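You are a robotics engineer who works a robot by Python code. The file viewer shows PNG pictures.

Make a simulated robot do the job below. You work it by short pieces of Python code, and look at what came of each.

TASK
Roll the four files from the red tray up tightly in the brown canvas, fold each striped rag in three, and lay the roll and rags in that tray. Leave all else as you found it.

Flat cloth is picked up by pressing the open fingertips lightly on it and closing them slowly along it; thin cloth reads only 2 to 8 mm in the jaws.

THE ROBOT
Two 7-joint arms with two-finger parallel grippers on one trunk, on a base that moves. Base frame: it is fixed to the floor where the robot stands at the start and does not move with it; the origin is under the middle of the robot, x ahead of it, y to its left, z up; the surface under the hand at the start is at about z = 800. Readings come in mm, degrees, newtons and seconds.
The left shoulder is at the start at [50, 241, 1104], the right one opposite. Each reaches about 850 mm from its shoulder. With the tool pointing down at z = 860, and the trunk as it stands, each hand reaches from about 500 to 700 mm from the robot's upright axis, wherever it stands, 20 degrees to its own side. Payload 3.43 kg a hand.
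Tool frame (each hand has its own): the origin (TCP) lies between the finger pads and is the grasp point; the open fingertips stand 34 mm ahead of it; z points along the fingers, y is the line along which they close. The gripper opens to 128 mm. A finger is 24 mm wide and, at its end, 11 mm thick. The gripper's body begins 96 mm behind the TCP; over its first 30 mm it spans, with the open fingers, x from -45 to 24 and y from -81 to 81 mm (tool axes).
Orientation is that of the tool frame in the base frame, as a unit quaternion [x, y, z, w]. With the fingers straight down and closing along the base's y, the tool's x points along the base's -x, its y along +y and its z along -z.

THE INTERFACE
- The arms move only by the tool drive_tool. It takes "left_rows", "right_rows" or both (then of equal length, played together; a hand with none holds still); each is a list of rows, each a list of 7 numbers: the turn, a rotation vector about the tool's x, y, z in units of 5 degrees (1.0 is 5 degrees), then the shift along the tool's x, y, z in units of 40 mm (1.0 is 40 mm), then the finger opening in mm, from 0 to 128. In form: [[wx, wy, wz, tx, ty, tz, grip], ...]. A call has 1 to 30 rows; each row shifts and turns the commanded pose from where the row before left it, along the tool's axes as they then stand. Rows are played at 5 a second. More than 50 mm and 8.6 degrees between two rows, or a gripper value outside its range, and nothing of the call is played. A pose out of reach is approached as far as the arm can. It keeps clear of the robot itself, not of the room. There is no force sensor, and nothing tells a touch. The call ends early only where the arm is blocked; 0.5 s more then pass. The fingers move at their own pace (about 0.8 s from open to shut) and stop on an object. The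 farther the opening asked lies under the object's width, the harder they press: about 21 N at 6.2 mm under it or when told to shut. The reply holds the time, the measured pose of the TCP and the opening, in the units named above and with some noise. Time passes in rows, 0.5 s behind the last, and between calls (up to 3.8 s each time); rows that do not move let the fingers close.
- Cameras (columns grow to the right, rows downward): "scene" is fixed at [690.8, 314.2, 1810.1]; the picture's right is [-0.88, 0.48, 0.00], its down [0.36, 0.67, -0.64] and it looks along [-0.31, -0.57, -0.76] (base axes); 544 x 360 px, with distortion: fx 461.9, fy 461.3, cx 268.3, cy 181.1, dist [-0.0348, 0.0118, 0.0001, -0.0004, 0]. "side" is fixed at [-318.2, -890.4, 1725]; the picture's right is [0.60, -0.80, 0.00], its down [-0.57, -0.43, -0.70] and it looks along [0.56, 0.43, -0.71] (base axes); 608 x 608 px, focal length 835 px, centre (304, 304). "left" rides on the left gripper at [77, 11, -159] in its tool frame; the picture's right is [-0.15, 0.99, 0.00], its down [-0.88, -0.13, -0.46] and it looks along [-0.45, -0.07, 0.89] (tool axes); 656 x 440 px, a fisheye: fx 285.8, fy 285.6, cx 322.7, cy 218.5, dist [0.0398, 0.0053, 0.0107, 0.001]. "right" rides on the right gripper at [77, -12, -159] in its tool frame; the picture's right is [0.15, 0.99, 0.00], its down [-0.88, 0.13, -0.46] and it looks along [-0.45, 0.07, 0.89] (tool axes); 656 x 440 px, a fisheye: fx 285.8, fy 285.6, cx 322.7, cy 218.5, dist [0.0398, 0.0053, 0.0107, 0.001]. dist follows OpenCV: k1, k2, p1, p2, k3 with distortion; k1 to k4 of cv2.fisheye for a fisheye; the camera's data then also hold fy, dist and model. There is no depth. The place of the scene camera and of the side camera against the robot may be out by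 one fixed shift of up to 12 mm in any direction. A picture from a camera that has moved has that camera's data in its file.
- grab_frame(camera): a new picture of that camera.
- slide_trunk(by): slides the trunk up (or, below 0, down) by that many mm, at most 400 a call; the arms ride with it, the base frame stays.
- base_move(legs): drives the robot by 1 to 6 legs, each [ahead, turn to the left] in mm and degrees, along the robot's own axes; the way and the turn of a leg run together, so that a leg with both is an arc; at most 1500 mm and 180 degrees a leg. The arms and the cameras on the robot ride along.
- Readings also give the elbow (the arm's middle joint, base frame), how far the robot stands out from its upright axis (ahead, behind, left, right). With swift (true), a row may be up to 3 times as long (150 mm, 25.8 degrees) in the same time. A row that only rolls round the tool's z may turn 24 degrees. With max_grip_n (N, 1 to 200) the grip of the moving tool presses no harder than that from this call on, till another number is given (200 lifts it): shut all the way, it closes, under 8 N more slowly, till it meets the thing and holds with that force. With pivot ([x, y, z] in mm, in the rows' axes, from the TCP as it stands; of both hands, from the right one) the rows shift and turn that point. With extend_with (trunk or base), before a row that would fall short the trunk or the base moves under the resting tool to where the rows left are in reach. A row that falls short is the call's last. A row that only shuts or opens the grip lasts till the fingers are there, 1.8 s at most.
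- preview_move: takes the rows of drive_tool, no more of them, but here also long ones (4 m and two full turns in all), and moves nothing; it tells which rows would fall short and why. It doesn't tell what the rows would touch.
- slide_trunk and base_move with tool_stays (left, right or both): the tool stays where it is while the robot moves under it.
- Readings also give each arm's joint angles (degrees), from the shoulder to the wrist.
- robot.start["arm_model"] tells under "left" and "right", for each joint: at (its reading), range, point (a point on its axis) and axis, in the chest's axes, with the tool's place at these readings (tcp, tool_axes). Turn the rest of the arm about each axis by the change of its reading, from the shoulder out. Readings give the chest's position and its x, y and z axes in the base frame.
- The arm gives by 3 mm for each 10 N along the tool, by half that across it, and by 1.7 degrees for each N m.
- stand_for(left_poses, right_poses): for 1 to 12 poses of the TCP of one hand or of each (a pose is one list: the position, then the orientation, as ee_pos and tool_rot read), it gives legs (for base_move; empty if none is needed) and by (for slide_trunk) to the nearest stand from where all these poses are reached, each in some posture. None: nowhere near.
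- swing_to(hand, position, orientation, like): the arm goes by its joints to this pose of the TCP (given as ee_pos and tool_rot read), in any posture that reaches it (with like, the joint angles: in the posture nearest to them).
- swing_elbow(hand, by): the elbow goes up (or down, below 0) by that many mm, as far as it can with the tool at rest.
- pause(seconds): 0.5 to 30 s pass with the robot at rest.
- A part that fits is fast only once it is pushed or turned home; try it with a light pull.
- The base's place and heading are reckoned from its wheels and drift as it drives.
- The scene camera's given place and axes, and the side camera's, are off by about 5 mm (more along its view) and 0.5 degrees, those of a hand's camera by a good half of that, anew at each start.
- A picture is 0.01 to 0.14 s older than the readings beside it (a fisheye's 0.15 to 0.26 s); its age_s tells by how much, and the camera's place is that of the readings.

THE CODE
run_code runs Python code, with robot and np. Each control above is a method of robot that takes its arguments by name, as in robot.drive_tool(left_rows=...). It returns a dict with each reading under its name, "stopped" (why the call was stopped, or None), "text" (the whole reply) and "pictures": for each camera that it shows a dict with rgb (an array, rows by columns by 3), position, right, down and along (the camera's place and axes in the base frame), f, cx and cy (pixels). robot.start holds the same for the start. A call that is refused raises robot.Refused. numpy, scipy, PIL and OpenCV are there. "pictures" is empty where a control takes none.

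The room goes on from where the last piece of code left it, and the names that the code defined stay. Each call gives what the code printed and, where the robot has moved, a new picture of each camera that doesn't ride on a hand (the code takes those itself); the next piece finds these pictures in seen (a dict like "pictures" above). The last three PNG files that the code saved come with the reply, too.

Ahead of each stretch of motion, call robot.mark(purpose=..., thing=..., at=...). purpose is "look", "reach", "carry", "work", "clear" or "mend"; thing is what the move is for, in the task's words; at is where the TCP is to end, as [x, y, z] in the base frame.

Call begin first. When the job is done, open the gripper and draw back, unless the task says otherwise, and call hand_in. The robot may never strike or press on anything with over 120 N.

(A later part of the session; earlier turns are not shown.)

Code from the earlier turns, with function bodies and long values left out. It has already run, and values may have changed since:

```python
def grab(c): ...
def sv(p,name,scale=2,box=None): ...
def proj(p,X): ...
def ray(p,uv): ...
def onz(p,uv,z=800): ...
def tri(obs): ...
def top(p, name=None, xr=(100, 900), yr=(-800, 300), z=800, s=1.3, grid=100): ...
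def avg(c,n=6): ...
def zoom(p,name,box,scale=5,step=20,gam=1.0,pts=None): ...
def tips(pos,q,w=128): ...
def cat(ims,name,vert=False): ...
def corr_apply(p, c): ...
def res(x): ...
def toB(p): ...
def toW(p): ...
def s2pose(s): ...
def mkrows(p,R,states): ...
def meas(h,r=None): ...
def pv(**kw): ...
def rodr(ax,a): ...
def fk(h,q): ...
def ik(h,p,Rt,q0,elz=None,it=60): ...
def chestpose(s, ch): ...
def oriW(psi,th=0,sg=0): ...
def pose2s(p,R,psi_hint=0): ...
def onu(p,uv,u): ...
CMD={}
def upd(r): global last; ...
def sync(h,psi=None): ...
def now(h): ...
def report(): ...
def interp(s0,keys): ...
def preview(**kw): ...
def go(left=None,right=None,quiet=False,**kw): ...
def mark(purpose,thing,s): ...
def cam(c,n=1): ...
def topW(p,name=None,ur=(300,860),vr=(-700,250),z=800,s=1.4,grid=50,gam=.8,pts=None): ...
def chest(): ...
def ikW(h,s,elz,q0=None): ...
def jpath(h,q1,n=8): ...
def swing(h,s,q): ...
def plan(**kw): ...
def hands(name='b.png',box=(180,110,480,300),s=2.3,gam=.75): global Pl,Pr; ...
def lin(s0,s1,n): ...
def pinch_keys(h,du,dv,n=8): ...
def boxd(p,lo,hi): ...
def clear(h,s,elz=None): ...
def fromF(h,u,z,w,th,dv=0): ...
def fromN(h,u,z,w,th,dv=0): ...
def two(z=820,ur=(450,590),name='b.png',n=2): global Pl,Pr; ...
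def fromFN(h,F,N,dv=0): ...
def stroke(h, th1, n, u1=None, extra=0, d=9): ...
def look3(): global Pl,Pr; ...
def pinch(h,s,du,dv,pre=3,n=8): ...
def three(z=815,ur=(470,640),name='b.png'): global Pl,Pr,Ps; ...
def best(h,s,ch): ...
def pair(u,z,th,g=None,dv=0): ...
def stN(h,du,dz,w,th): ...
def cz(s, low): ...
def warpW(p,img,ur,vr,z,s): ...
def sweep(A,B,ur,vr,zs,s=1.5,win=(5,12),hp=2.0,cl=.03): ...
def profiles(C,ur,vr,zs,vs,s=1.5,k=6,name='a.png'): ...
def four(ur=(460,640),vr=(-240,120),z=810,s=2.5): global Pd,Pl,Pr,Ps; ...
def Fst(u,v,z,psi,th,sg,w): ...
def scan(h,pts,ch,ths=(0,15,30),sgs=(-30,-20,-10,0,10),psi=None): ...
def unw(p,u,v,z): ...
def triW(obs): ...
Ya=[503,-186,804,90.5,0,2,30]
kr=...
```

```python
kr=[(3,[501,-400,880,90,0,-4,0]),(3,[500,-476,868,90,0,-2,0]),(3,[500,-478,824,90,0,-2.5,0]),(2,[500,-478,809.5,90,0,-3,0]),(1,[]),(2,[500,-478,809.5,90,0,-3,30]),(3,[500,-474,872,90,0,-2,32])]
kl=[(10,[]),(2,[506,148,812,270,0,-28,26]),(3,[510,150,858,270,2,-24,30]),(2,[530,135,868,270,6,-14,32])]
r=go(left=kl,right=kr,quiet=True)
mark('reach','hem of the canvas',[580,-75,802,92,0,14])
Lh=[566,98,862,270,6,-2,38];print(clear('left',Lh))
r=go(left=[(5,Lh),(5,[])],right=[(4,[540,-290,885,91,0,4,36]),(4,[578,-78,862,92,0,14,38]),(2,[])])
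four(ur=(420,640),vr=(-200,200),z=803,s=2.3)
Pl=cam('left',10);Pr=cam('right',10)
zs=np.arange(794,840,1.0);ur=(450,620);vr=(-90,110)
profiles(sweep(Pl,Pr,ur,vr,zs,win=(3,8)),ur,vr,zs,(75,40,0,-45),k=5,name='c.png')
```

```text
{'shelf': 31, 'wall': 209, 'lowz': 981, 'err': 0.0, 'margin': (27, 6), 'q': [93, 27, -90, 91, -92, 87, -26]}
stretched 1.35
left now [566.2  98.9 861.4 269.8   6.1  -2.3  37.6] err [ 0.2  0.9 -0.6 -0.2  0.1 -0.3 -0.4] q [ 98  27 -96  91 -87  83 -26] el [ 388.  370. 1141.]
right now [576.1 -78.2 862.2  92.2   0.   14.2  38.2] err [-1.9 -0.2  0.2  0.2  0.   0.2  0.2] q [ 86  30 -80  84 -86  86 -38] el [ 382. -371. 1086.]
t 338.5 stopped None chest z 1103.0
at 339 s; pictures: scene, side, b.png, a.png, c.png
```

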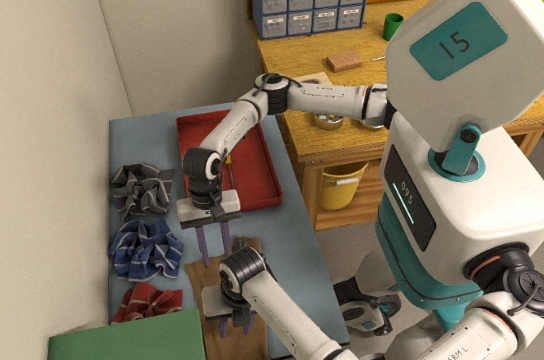

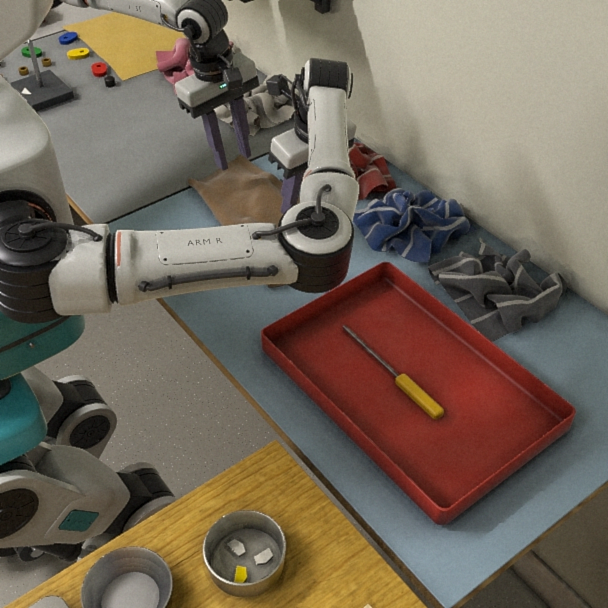

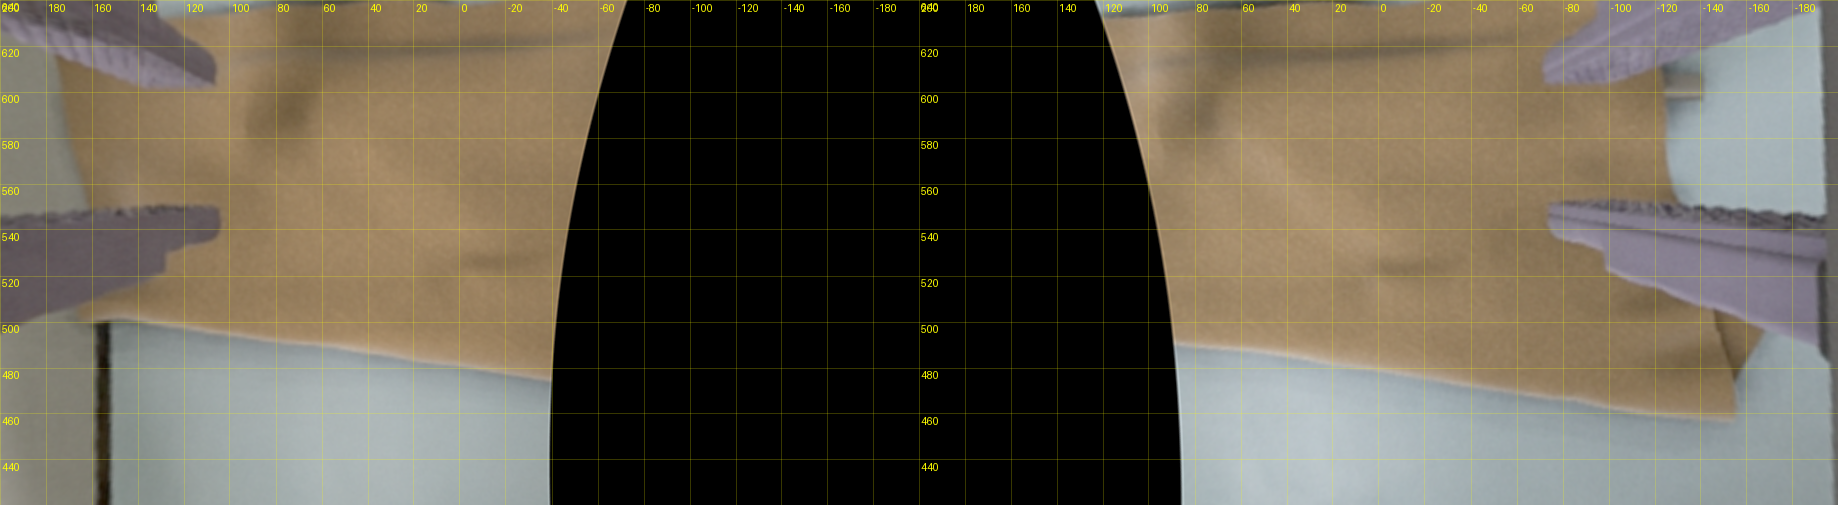

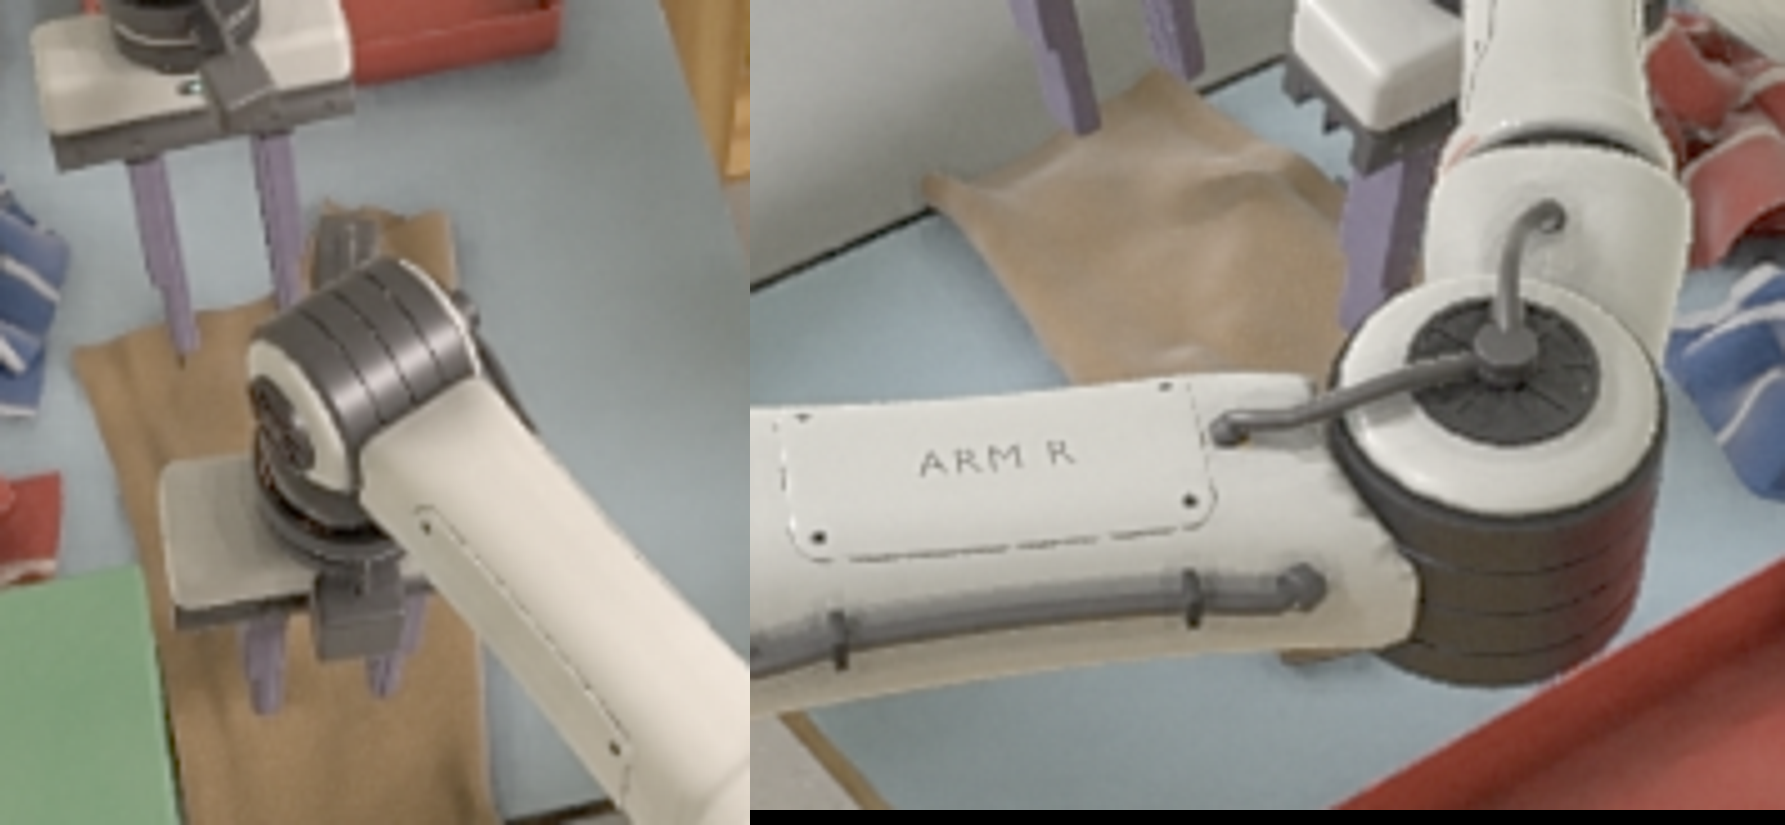

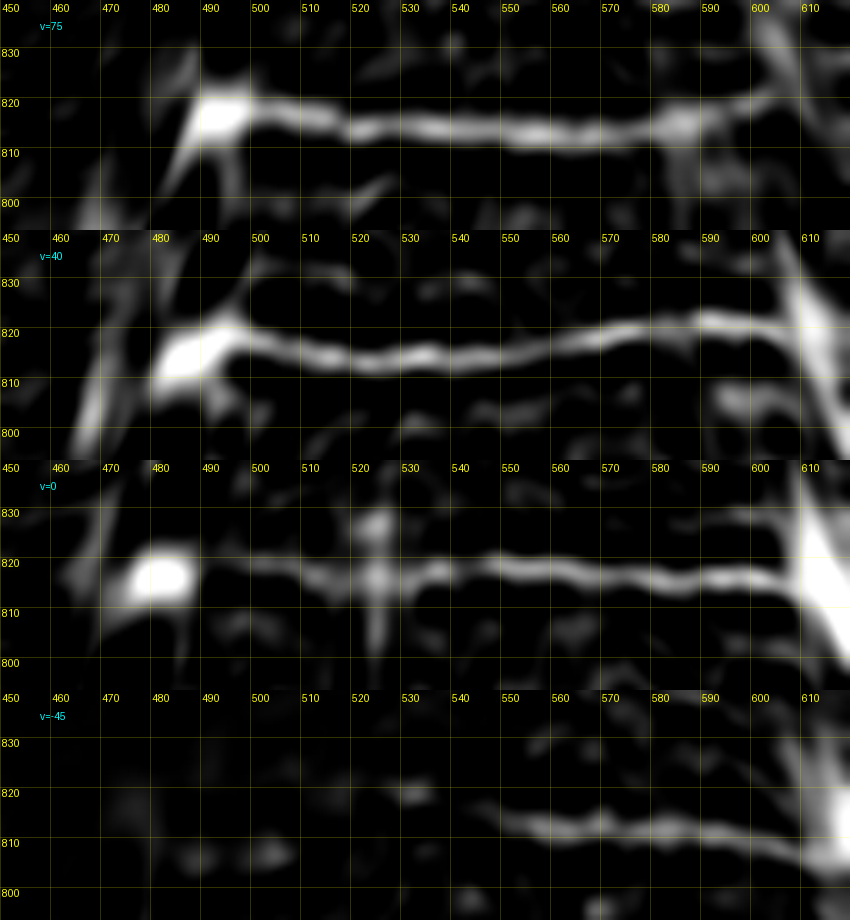

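```python
cat([topW(p,None,ur=(540,700),vr=(-180,200),z=806,s=4,grid=20,gam=.6) for p in(Pl,Pr)],'b.png',True)
ur=(560,680)
profiles(sweep(Pl,Pr,ur,vr,zs,win=(3,8)),ur,vr,zs,(75,50,20,-15,-45),k=5,name='c.png')
```

```text
at 339 s; pictures: b.png, c.png
```

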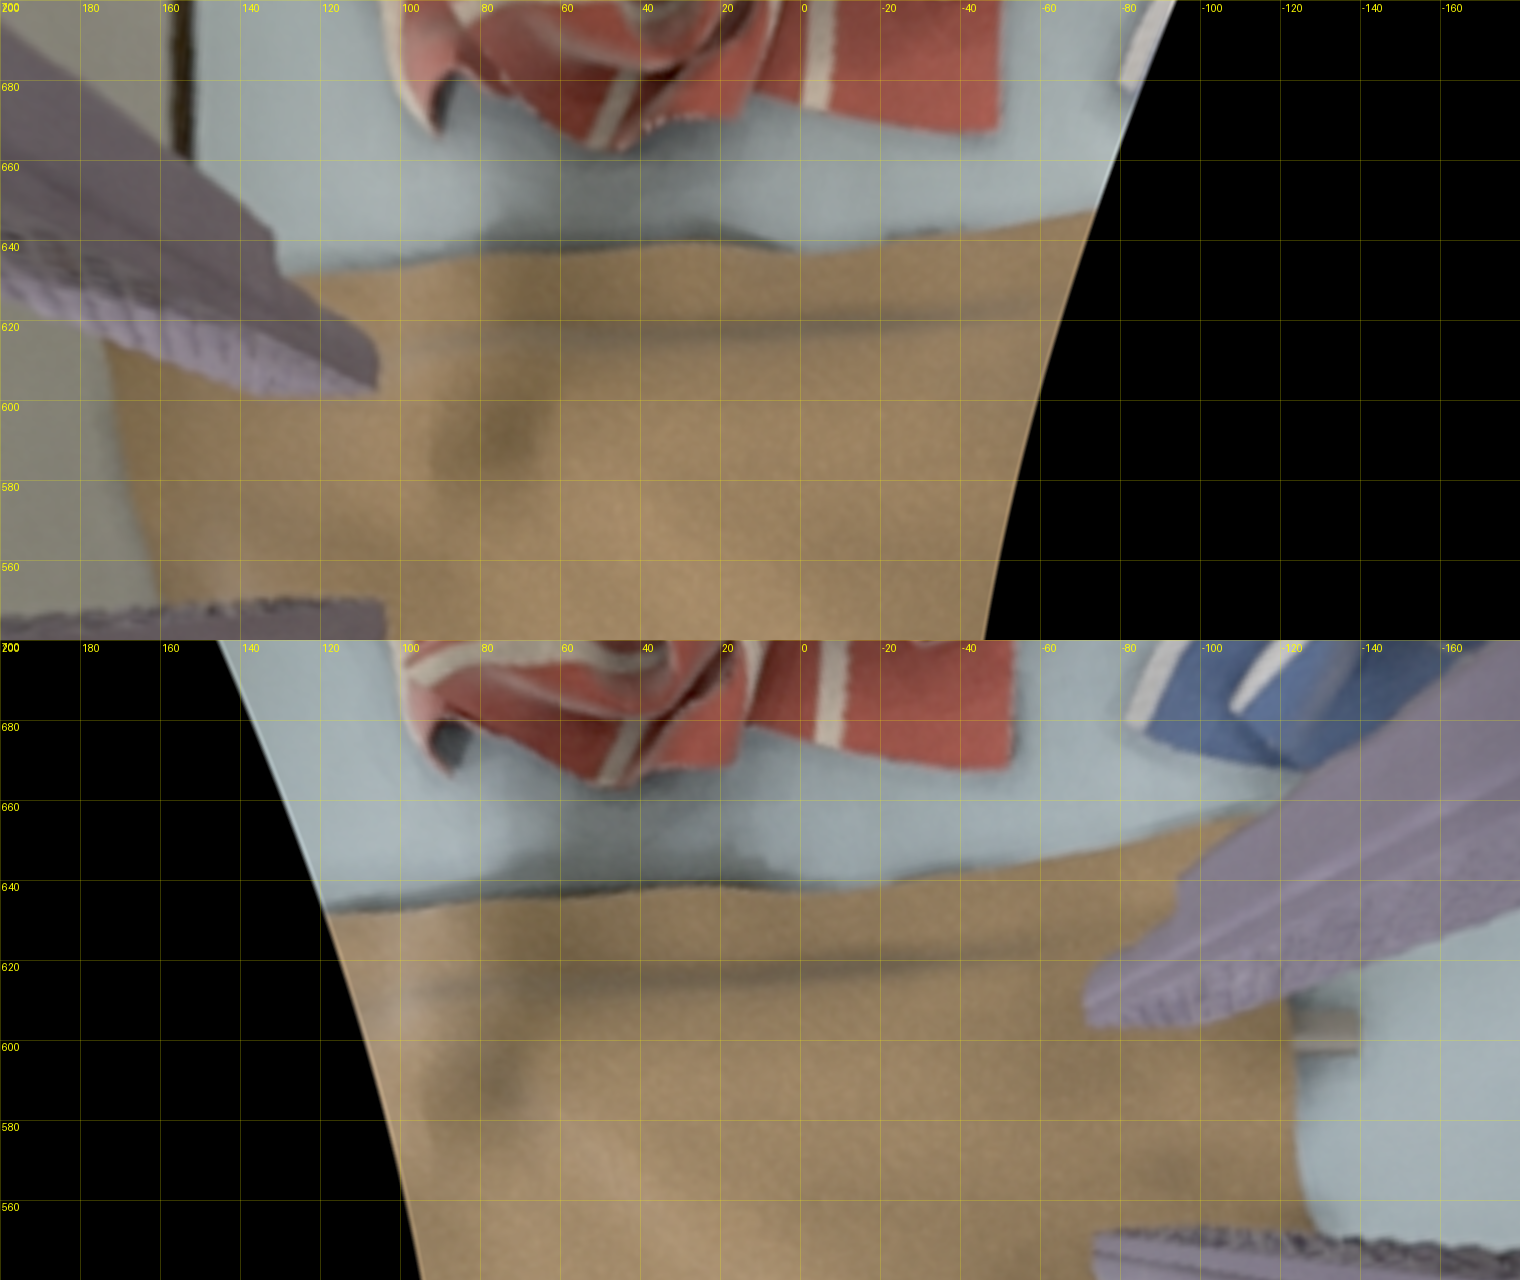

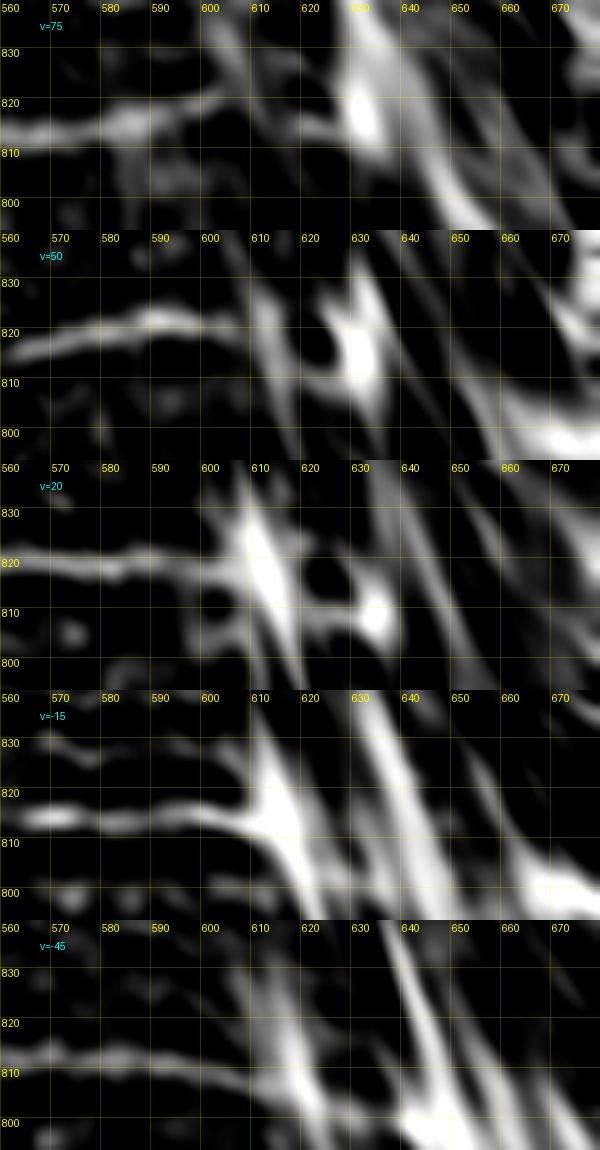

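```python
Rp=[636,-107,0,100,0,6,30]; Rp[2]=cz(Rp,799.8)
mark('reach','hem of the canvas',Rp)
r=go(right=[(5,[636,-107,836,100,0,6,30])]+pinch('right',Rp,-13,-2),max_grip_n=200)
if now('right')[6]>.8:
    mark('mend','brown canvas',[575,-108,885,95,0,8])
    r=go(right=[(3,[612,-108,848,98,0,7,0]),(4,[575,-108,888,95,0,8,0]),(2,[])],left=[(7,[590,72,878,271,8,0,40])])
four(ur=(440,680),vr=(-200,200),z=812,s=2.3)
```

```text
left now [566.1  98.9 861.6 269.8   6.1  -2.3  37.6] err [ 0.1  0.9 -0.4 -0.2  0.1 -0.3 -0.4] q [ 98  27 -96  91 -87  83 -26] el [ 388.  370. 1141.]
right now [ 622.8 -109.   802.7   99.9    0.4    6.2    2.8] err [-0.2  0.   1.2 -0.1  0.4  0.2  2.8] q [ 84  23 -85  68 -92  86 -55] el [ 395. -337. 1072.]
t 343.1 stopped None chest z 1103.0
left now [590.1  72.9 878.2 271.1   7.8  -0.1  39.6] err [ 0.1  0.9  0.2  0.1 -0.2 -0.1 -0.4] q [100  19 -96  83 -88  85 -25] el [ 400.  332. 1151.]
right now [ 574.3 -108.8  887.8   95.3   -0.3    8.     2.8] err [-0.7 -0.8 -0.2  0.3 -0.3 -0.   2.8] q [ 90  30 -80  83 -86  93 -41] el [ 382. -371. 1106.]
t 345.3 stopped None chest z 1103.0
at 345 s; pictures: scene, side, b.png, a.png
```

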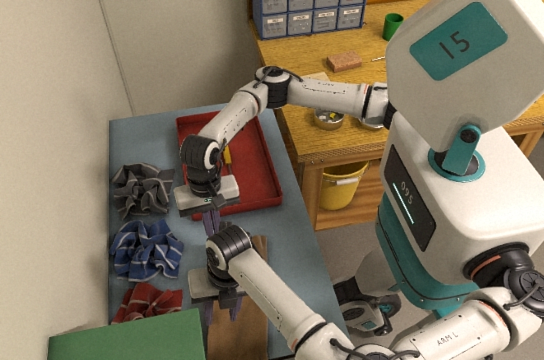

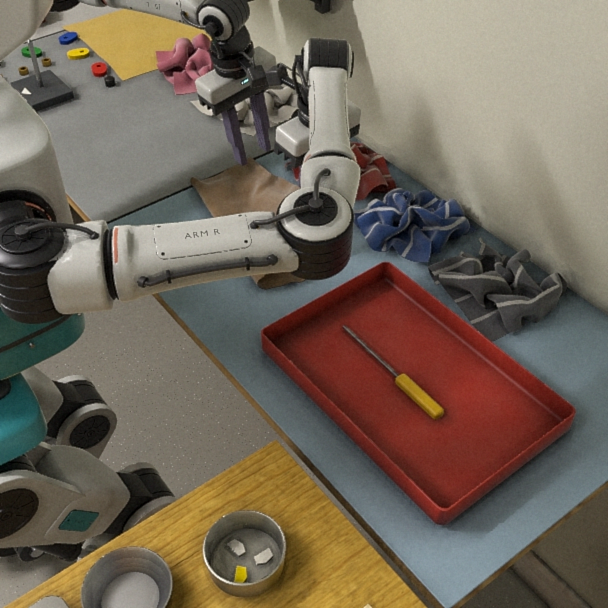

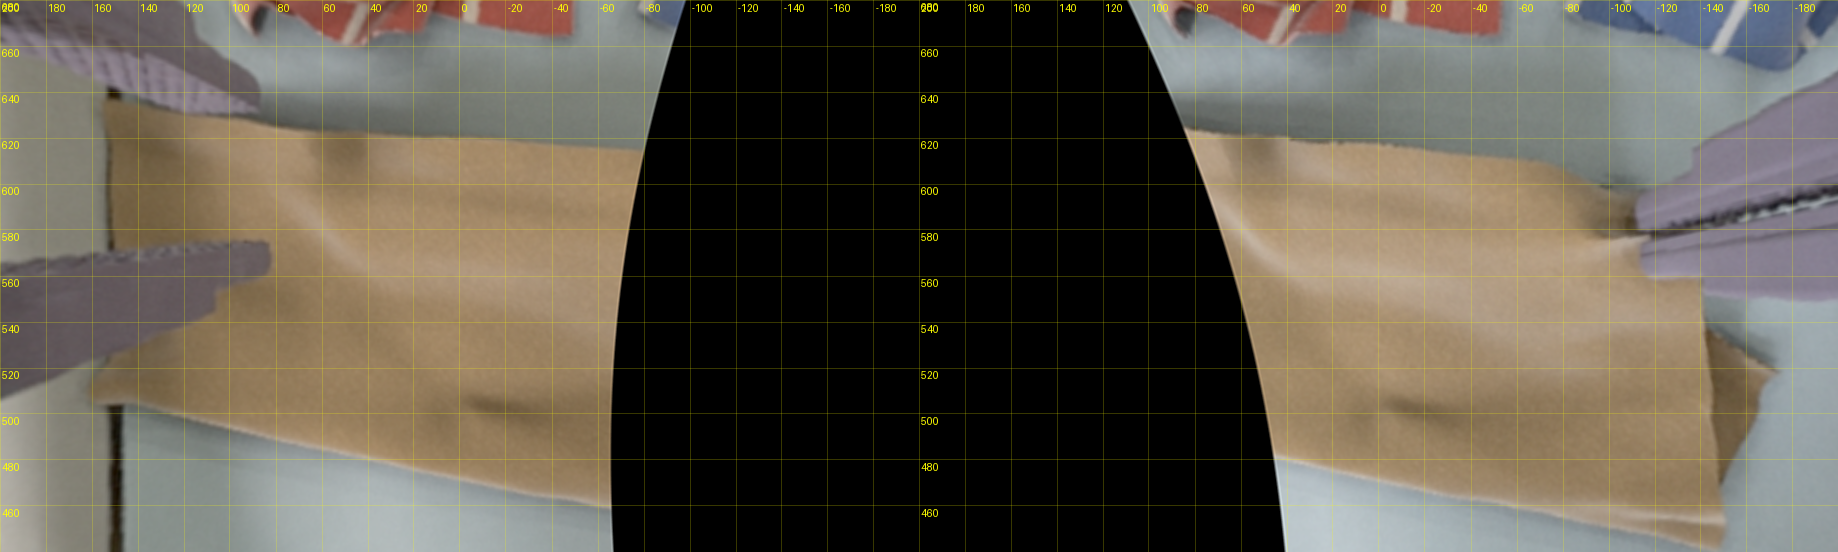

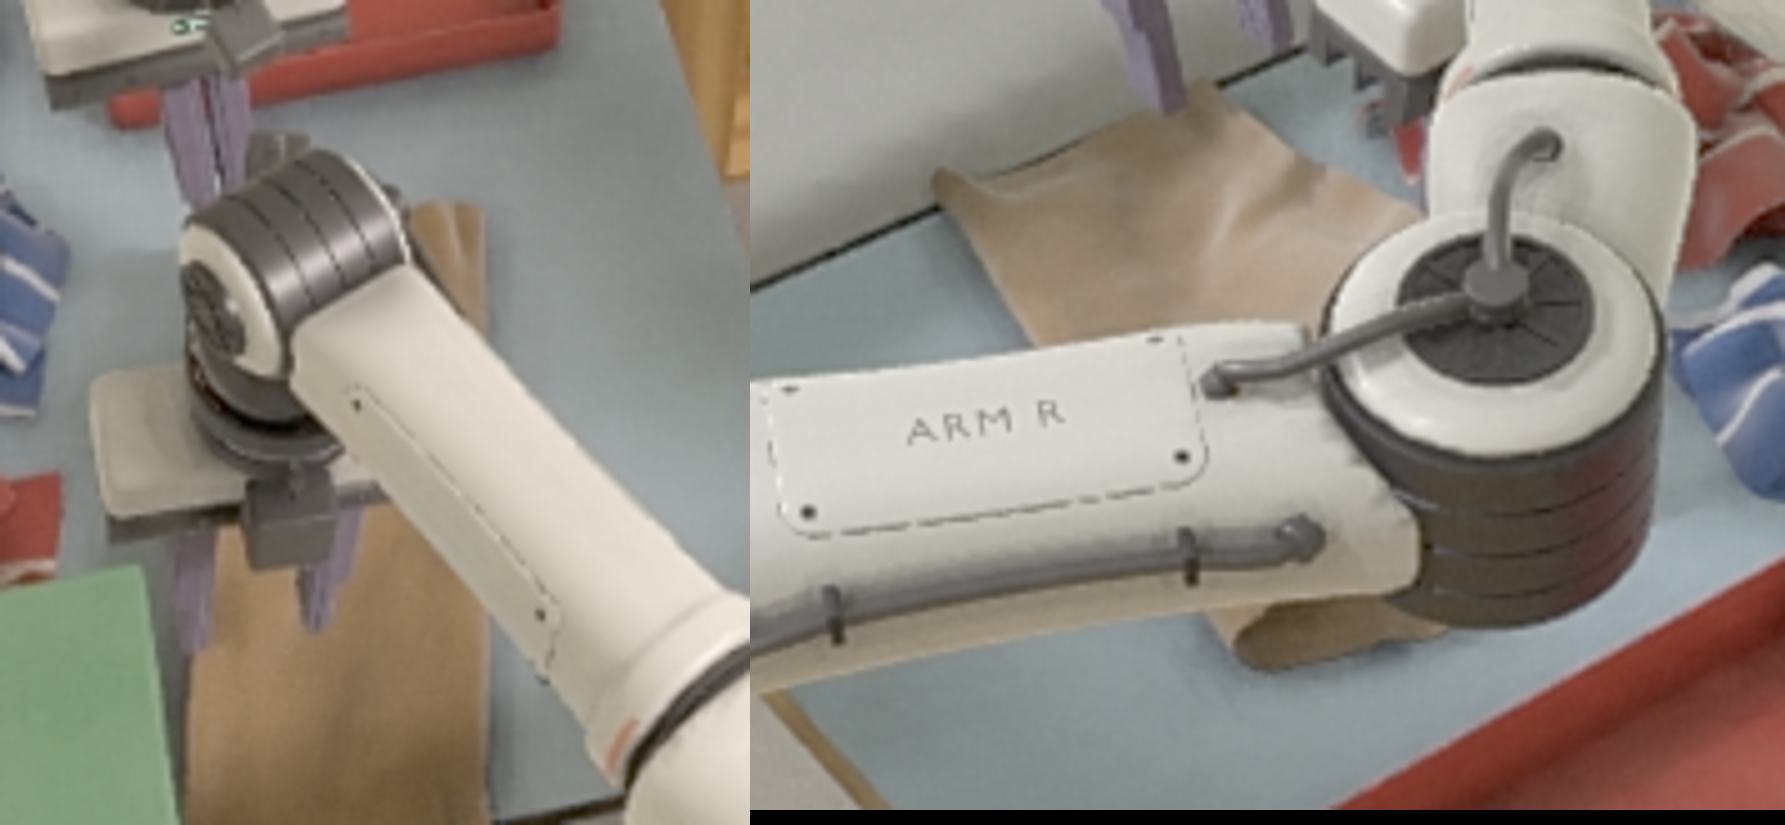

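```python
Pl=cam('left',10);Pr=cam('right',10)
zs=np.arange(800,880,1.0);ur=(540,660);vr=(-60,100)
profiles(sweep(Pl,Pr,ur,vr,zs,win=(3,7)),ur,vr,zs,(55,30,0),k=4,name='c.png')
```

```text
at 345 s; pictures: c.png
```

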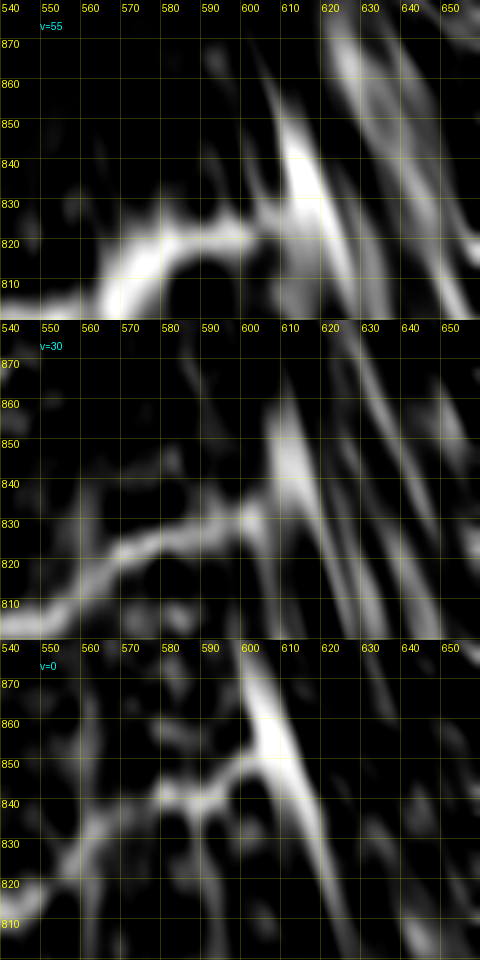

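```python
Lp=[603,36,830,268,8,-5,32]; print(clear('left',Lp))
r=go(left=[(3,[603,38,856,268,8,-5,32]),(3,Lp),(4,Lp[:6]+[0]),(2,[])],right=[(3,[575,-108,888,93,0,15,0])],max_grip_n=200)
if now('left')[6]>.8:
    mark('mend','brown canvas',[395,20,835,268,0,-4])
    kl=[(3,[575,34,882,268,6,-5,0]),(3,[520,30,908,268,3,-5,0]),(3,[460,25,900,268,0,-5,0]),(3,[415,20,862,268,0,-5,0]),(2,[395,18,836,268,0,-5,0]),(2,[])]
    kr=[(3,[545,-112,905,91,0,15,0]),(3,[495,-118,912,89,0,15,0]),(3,[440,-125,895,87,0,15,0]),(3,[398,-131,860,86,0,15,0]),(2,[380,-133,836,86,-2,15,0]),(2,[])]
    r=go(left=kl,right=kr)
four(ur=(360,660),vr=(-200,200),z=806,s=2.3)
```

```text
{'shelf': 50, 'wall': 175, 'lowz': 943, 'err': 0.0, 'margin': (37, 2), 'q': [100, 15, -106, 78, -82, 70, -30]}
left now [602.6  37.  829.4 267.9   8.   -5.1   1.8] err [-0.4  1.  -0.6 -0.1 -0.  -0.1  1.8] q [ 93  16 -96  78 -90  77 -30] el [ 408.  316. 1119.]
right now [ 573.9 -108.7  887.9   93.1   -0.1   15.     2.8] err [-1.1 -0.7 -0.1  0.1 -0.1 -0.   2.8] q [ 87  34 -77  86 -84  89 -42] el [ 371. -393. 1094.]
t 350.0 stopped None chest z 1103.0
left now [394.   19.7 835.3 268.    0.1  -4.9   1.8] err [-1.   1.7 -0.7  0.   0.1  0.1  1.8] q [ 95  21 -95 117 -88  80   3] el [ 400.  343. 1128.]
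right now [ 379.3 -133.   835.7   86.2   -2.2   15.1    2.8] err [-0.7  0.  -0.3  0.2 -0.2  0.1  2.8] q [ 79  58 -80 132 -87  81 -13] el [ 285. -484. 1072.]
t 353.4 stopped None chest z 1103.2
at 353 s; pictures: scene, side, b.png, a.png
```

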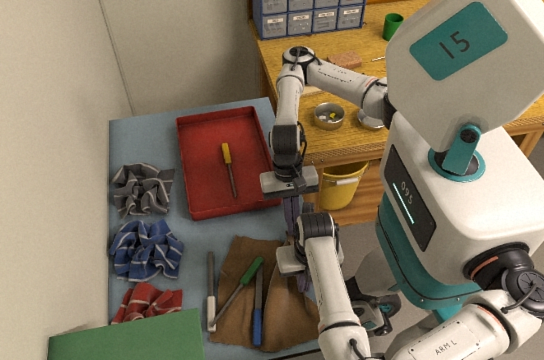

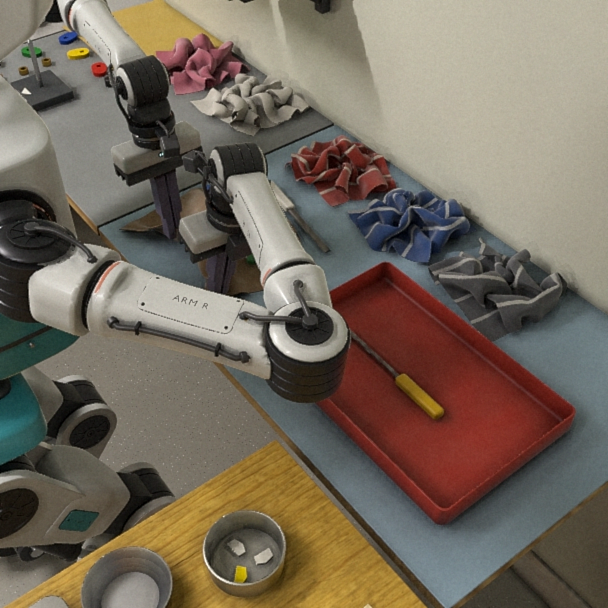

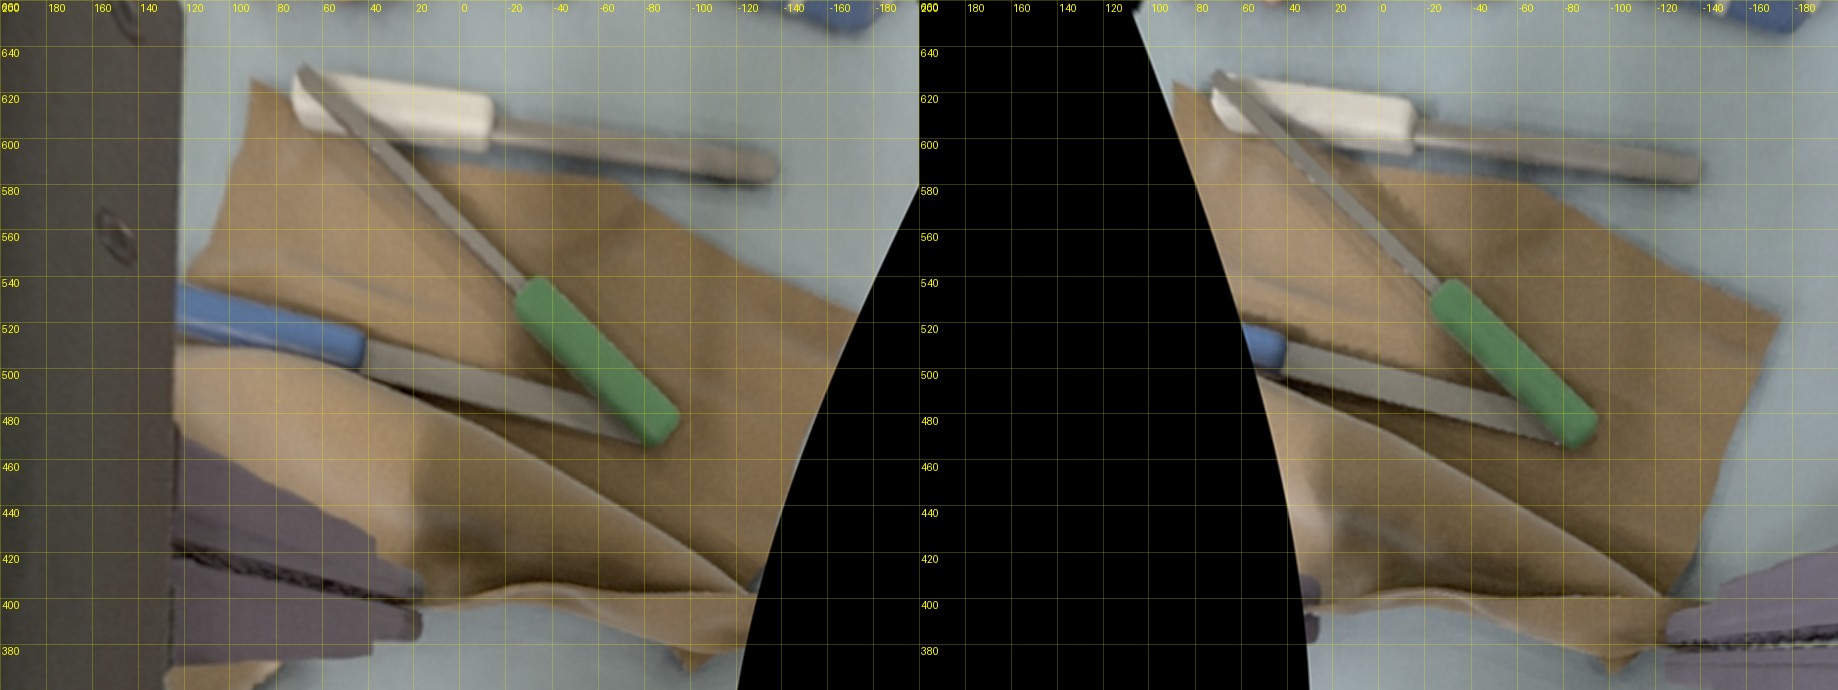

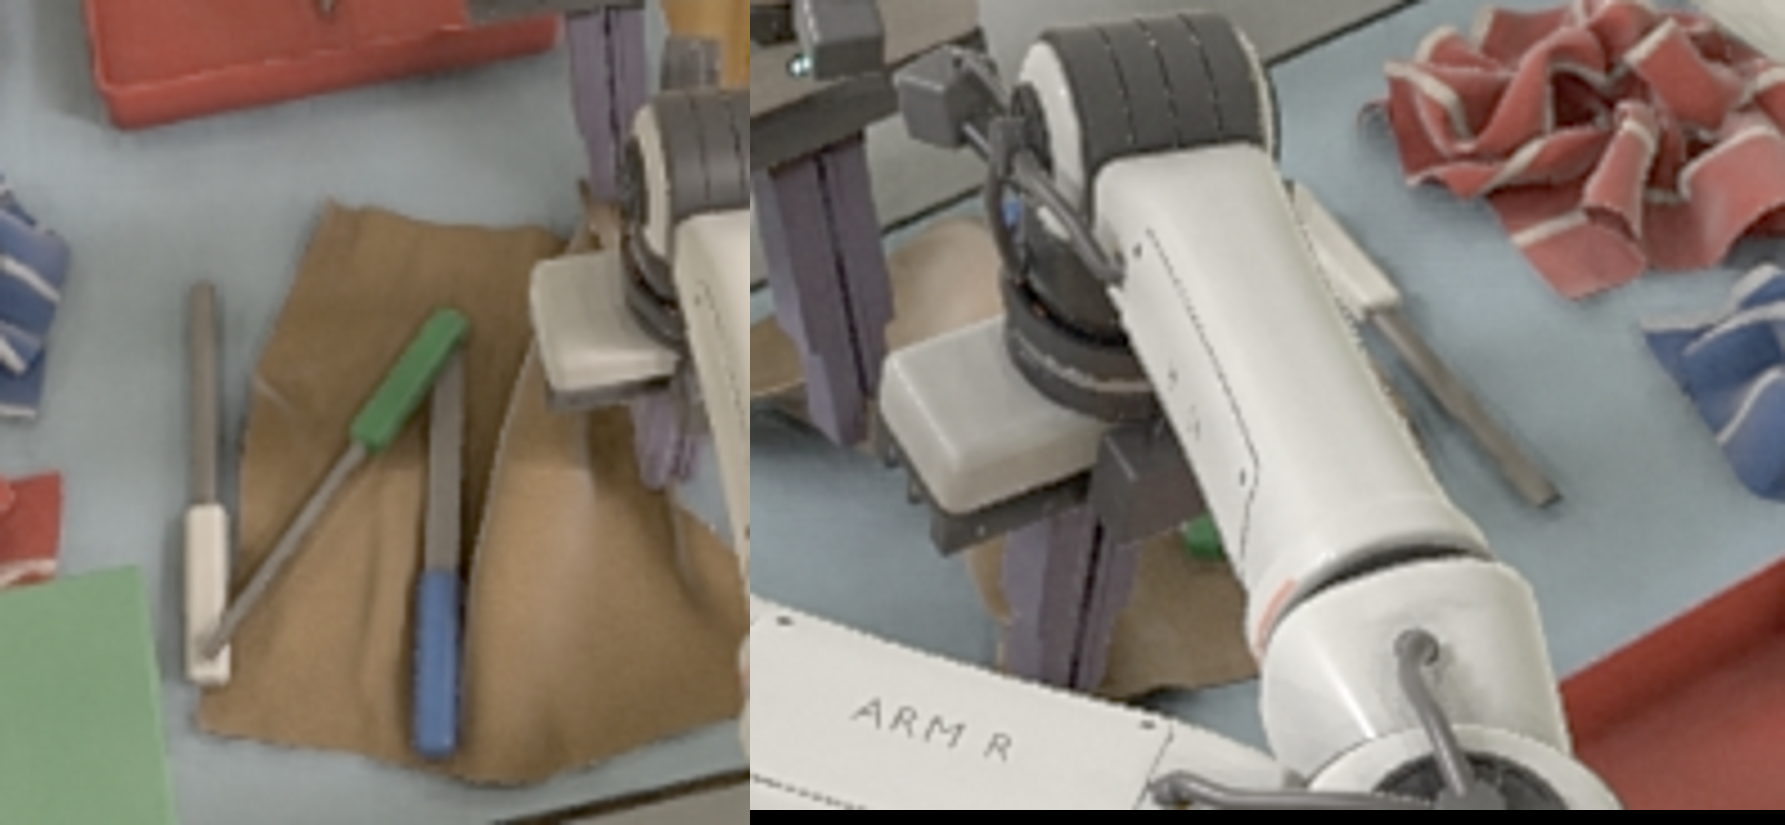

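```python
L1=[352,-18,816,270,-8,-5,0]; R1=[366,-168,818,90,-6,14,0]
print(clear('left',L1),clear('right',R1))
mark('mend','brown canvas',L1)
r=go(left=[(7,L1),(1,[]),(3,[345,-18,818,270,-8,-5,24]),(3,[350,-10,866,270,-4,-4,30])],right=[(7,R1),(1,[]),(3,[354,-168,822,90,-6,14,34]),(3,[362,-166,868,90,-3,12,34])],quiet=True)
mark('reach','green file',[505,-58,806,45,0,10])
r=go(left=[(6,[520,110,890,268,4,-8,34]),(2,[])],right=[(6,[490,-80,880,60,0,12,34]),(2,[])])
Ps=cam('scene',8);Pd=cam('side',6);Pl=cam('left',4);Pr=cam('right',4)
cat([topW(p,None,ur=(300,660),vr=(-220,200),z=808,s=2.2,grid=20,gam=.6) for p in(Pl,Pr)],'b.png',False)
cat([topW(p,None,ur=(300,660),vr=(-220,200),z=805,s=2.2,grid=20,gam=.6) for p in(Ps,Pd)],'a.png',False)
```

```text
{'shelf': 159, 'wall': 387, 'lowz': 929, 'err': 0.0, 'margin': (32, 4), 'q': [95, 13, -99, 112, -81, 75, 7]} {'shelf': 342, 'wall': 379, 'lowz': 924, 'err': 0.0, 'margin': (13, 4), 'q': [77, 63, -81, 131, -85, 81, -23]}
left now [520.4 111.9 889.6 268.1   3.8  -7.9  33.8] err [ 0.4  1.9 -0.4  0.1 -0.2  0.1 -0.2] q [ 97  36 -89 102 -84  85 -26] el [ 366.  416. 1136.]
right now [489.1 -79.8 879.5  60.1  -0.   11.9  34.4] err [-0.9  0.2 -0.5  0.1 -0.  -0.1  0.4] q [ 87  37 -79 106 -86  88   9] el [ 364. -404. 1095.]
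t 358.3 stopped None chest z 1105.9
at 358 s; pictures: scene, side, b.png, a.png
```

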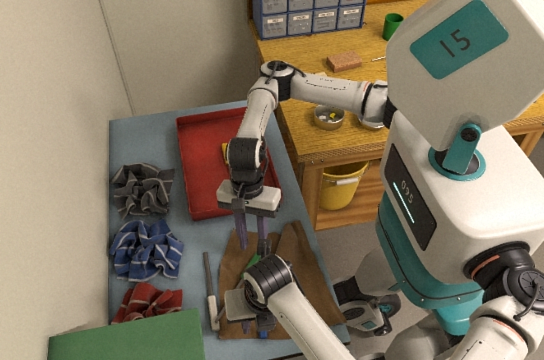

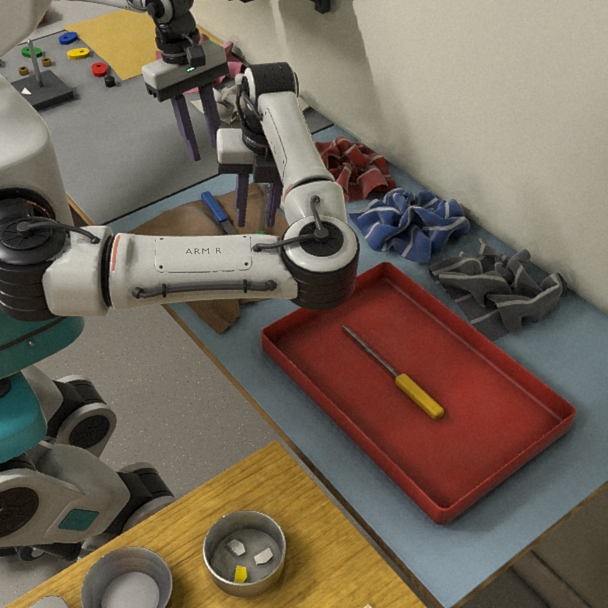

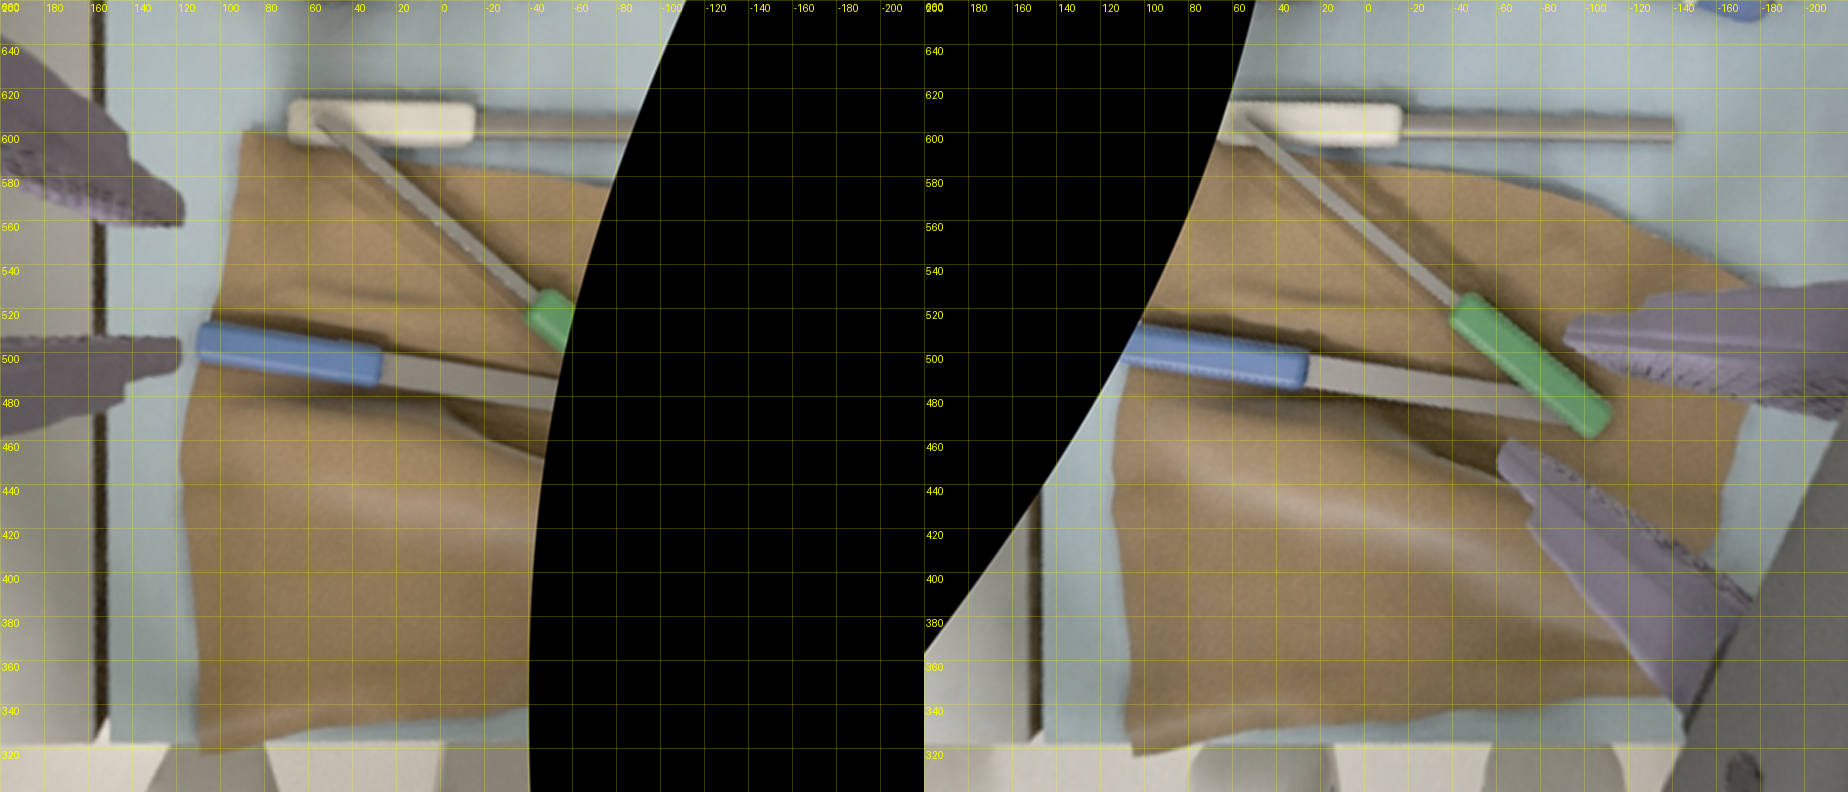

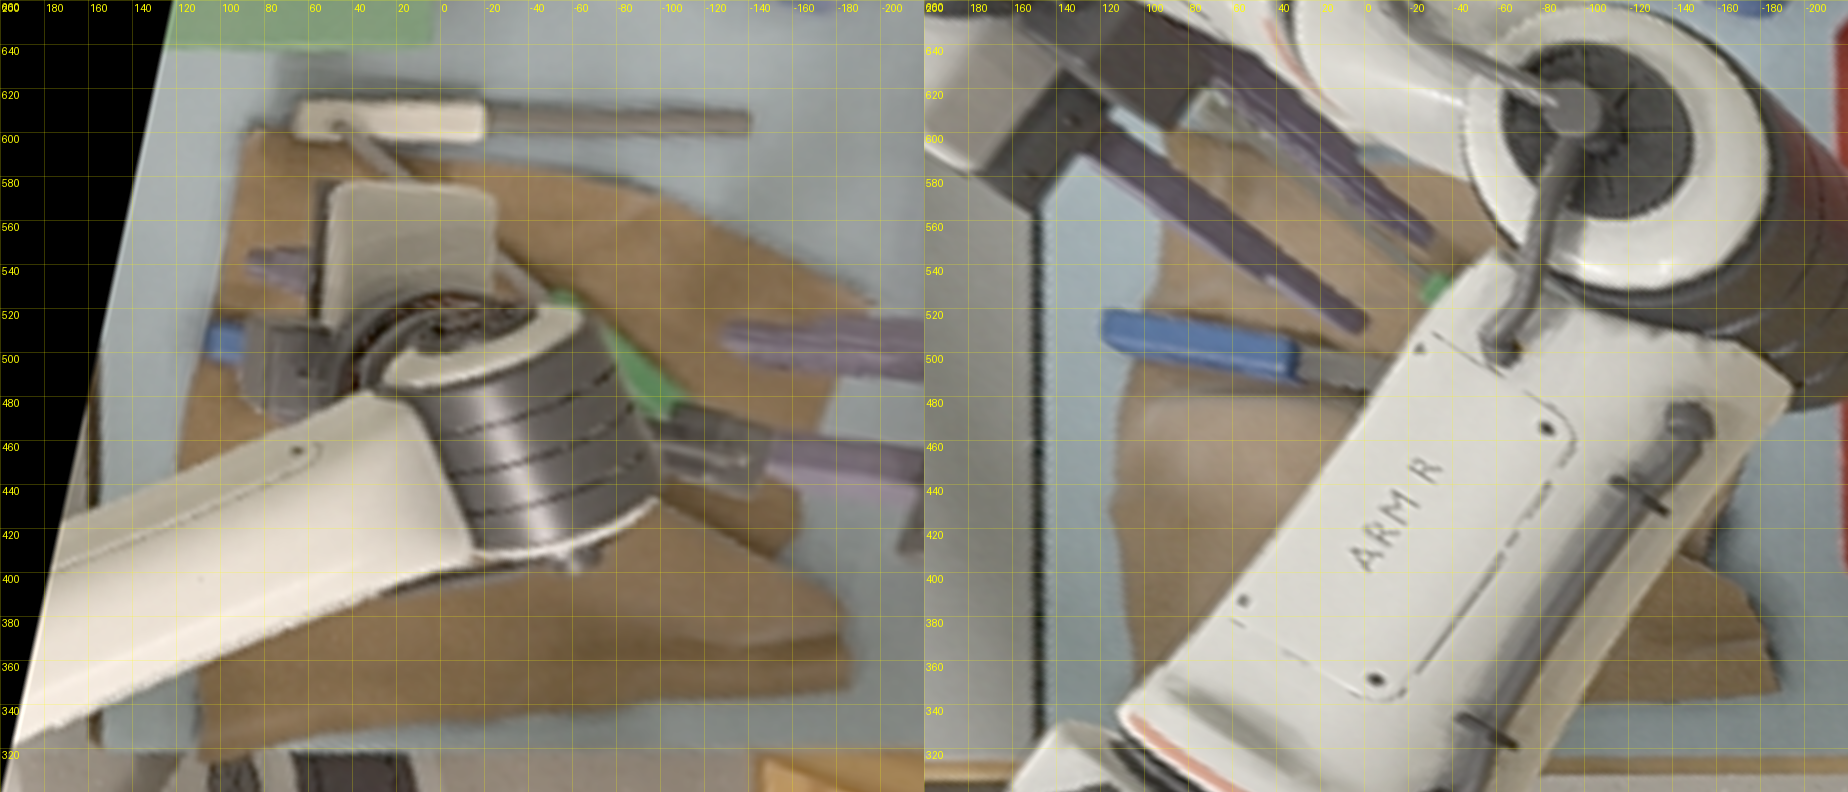

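```python
Wa=[604,8,804.5,269,0,-2,32]; print(clear('left',Wa))
mark('reach','white file',Wa)
kl=[(5,[600,20,850,269,2,-3,32]),(2,[604,8,826,269,0,-2,32]),(2,Wa),(3,Wa[:6]+[0]),(2,[])]
kr=[(5,[500,-168,850,66,0,12,20])]
r=go(left=kl,right=kr,max_grip_n=20)
if 14<now('left')[6]<21:
    mark('carry','white file',[540,100,885,270,0,-4])
    P0=[504,-167,0,64,0,4,20]; P0[2]=cz(P0,799.2)
    kl=[(3,[624,4,806,269,2,-2,0]),(3,[622,10,850,269,5,-2,0]),(5,[535,100,885,270,3,-3,0])]
    kr=[(7,[503,-167,835,64,0,10,20]),(3,[504,-167,812,64,0,4,20]),(2,P0),(2,[])]
    r=go(left=kl,right=kr,quiet=True)
    P1=[556,-172,P0[2],78,0,4,20];P2=[612,-168,P0[2],94,0,4,20]
    mark('work','brown canvas',P2)
    r=go(right=lin(P0,P1,5)+lin(P1,P2,5)+[(2,[])])
def maps(ur=(300,660),vr=(-220,200),z=808,s=2.2):
    global Pl,Pr,Ps,Pd
    Ps=cam('scene',8);Pd=cam('side',6);Pl=cam('left',4);Pr=cam('right',4)
    cat([topW(p,None,ur=ur,vr=vr,z=z,s=s,grid=20,gam=.6) for p in(Pl,Pr)],'b.png',False)
    cat([topW(p,None,ur=ur,vr=vr,z=z,s=s,grid=20,gam=.6) for p in(Ps,Pd)],'a.png',False)
maps(z=805)
```

```text
{'shelf': 55, 'wall': 156, 'lowz': 933, 'err': 0.0, 'margin': (25, 2), 'q': [97, 2, -110, 59, -72, 75, -38]}
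left now [604.    9.4 803.5 268.9  -0.3  -2.2  17.2] err [-0.   1.4 -1.  -0.1 -0.3 -0.2 17.2] q [ 88   4 -94  59 -88  84 -37] el [ 415.  251. 1097.]
right now [ 499.2 -168.4  850.2   66.1    0.1   12.    20.4] err [-0.8 -0.4  0.2  0.1  0.1 -0.   0.4] q [ 83  50 -80 107 -86  86 -10] el [ 315. -460. 1085.]
t 361.3 stopped None chest z 1106.9
left now [534.9 101.2 884.5 270.    2.9  -3.   17.2] err [-0.1  1.2 -0.5  0.  -0.1 -0.  17.2] q [ 99  29 -93  95 -84  87 -24] el [ 382.  382. 1146.]
right now [ 610.5 -168.5  802.4   93.8   -0.2    4.1   20.4] err [-1.5 -0.5  1.8 -0.2 -0.2  0.1  0.4] q [ 84  31 -86  74 -92  87 -51] el [ 378. -376. 1075.]
t 366.7 stopped None chest z 1104.1
at 367 s; pictures: scene, side, b.png, a.png
```

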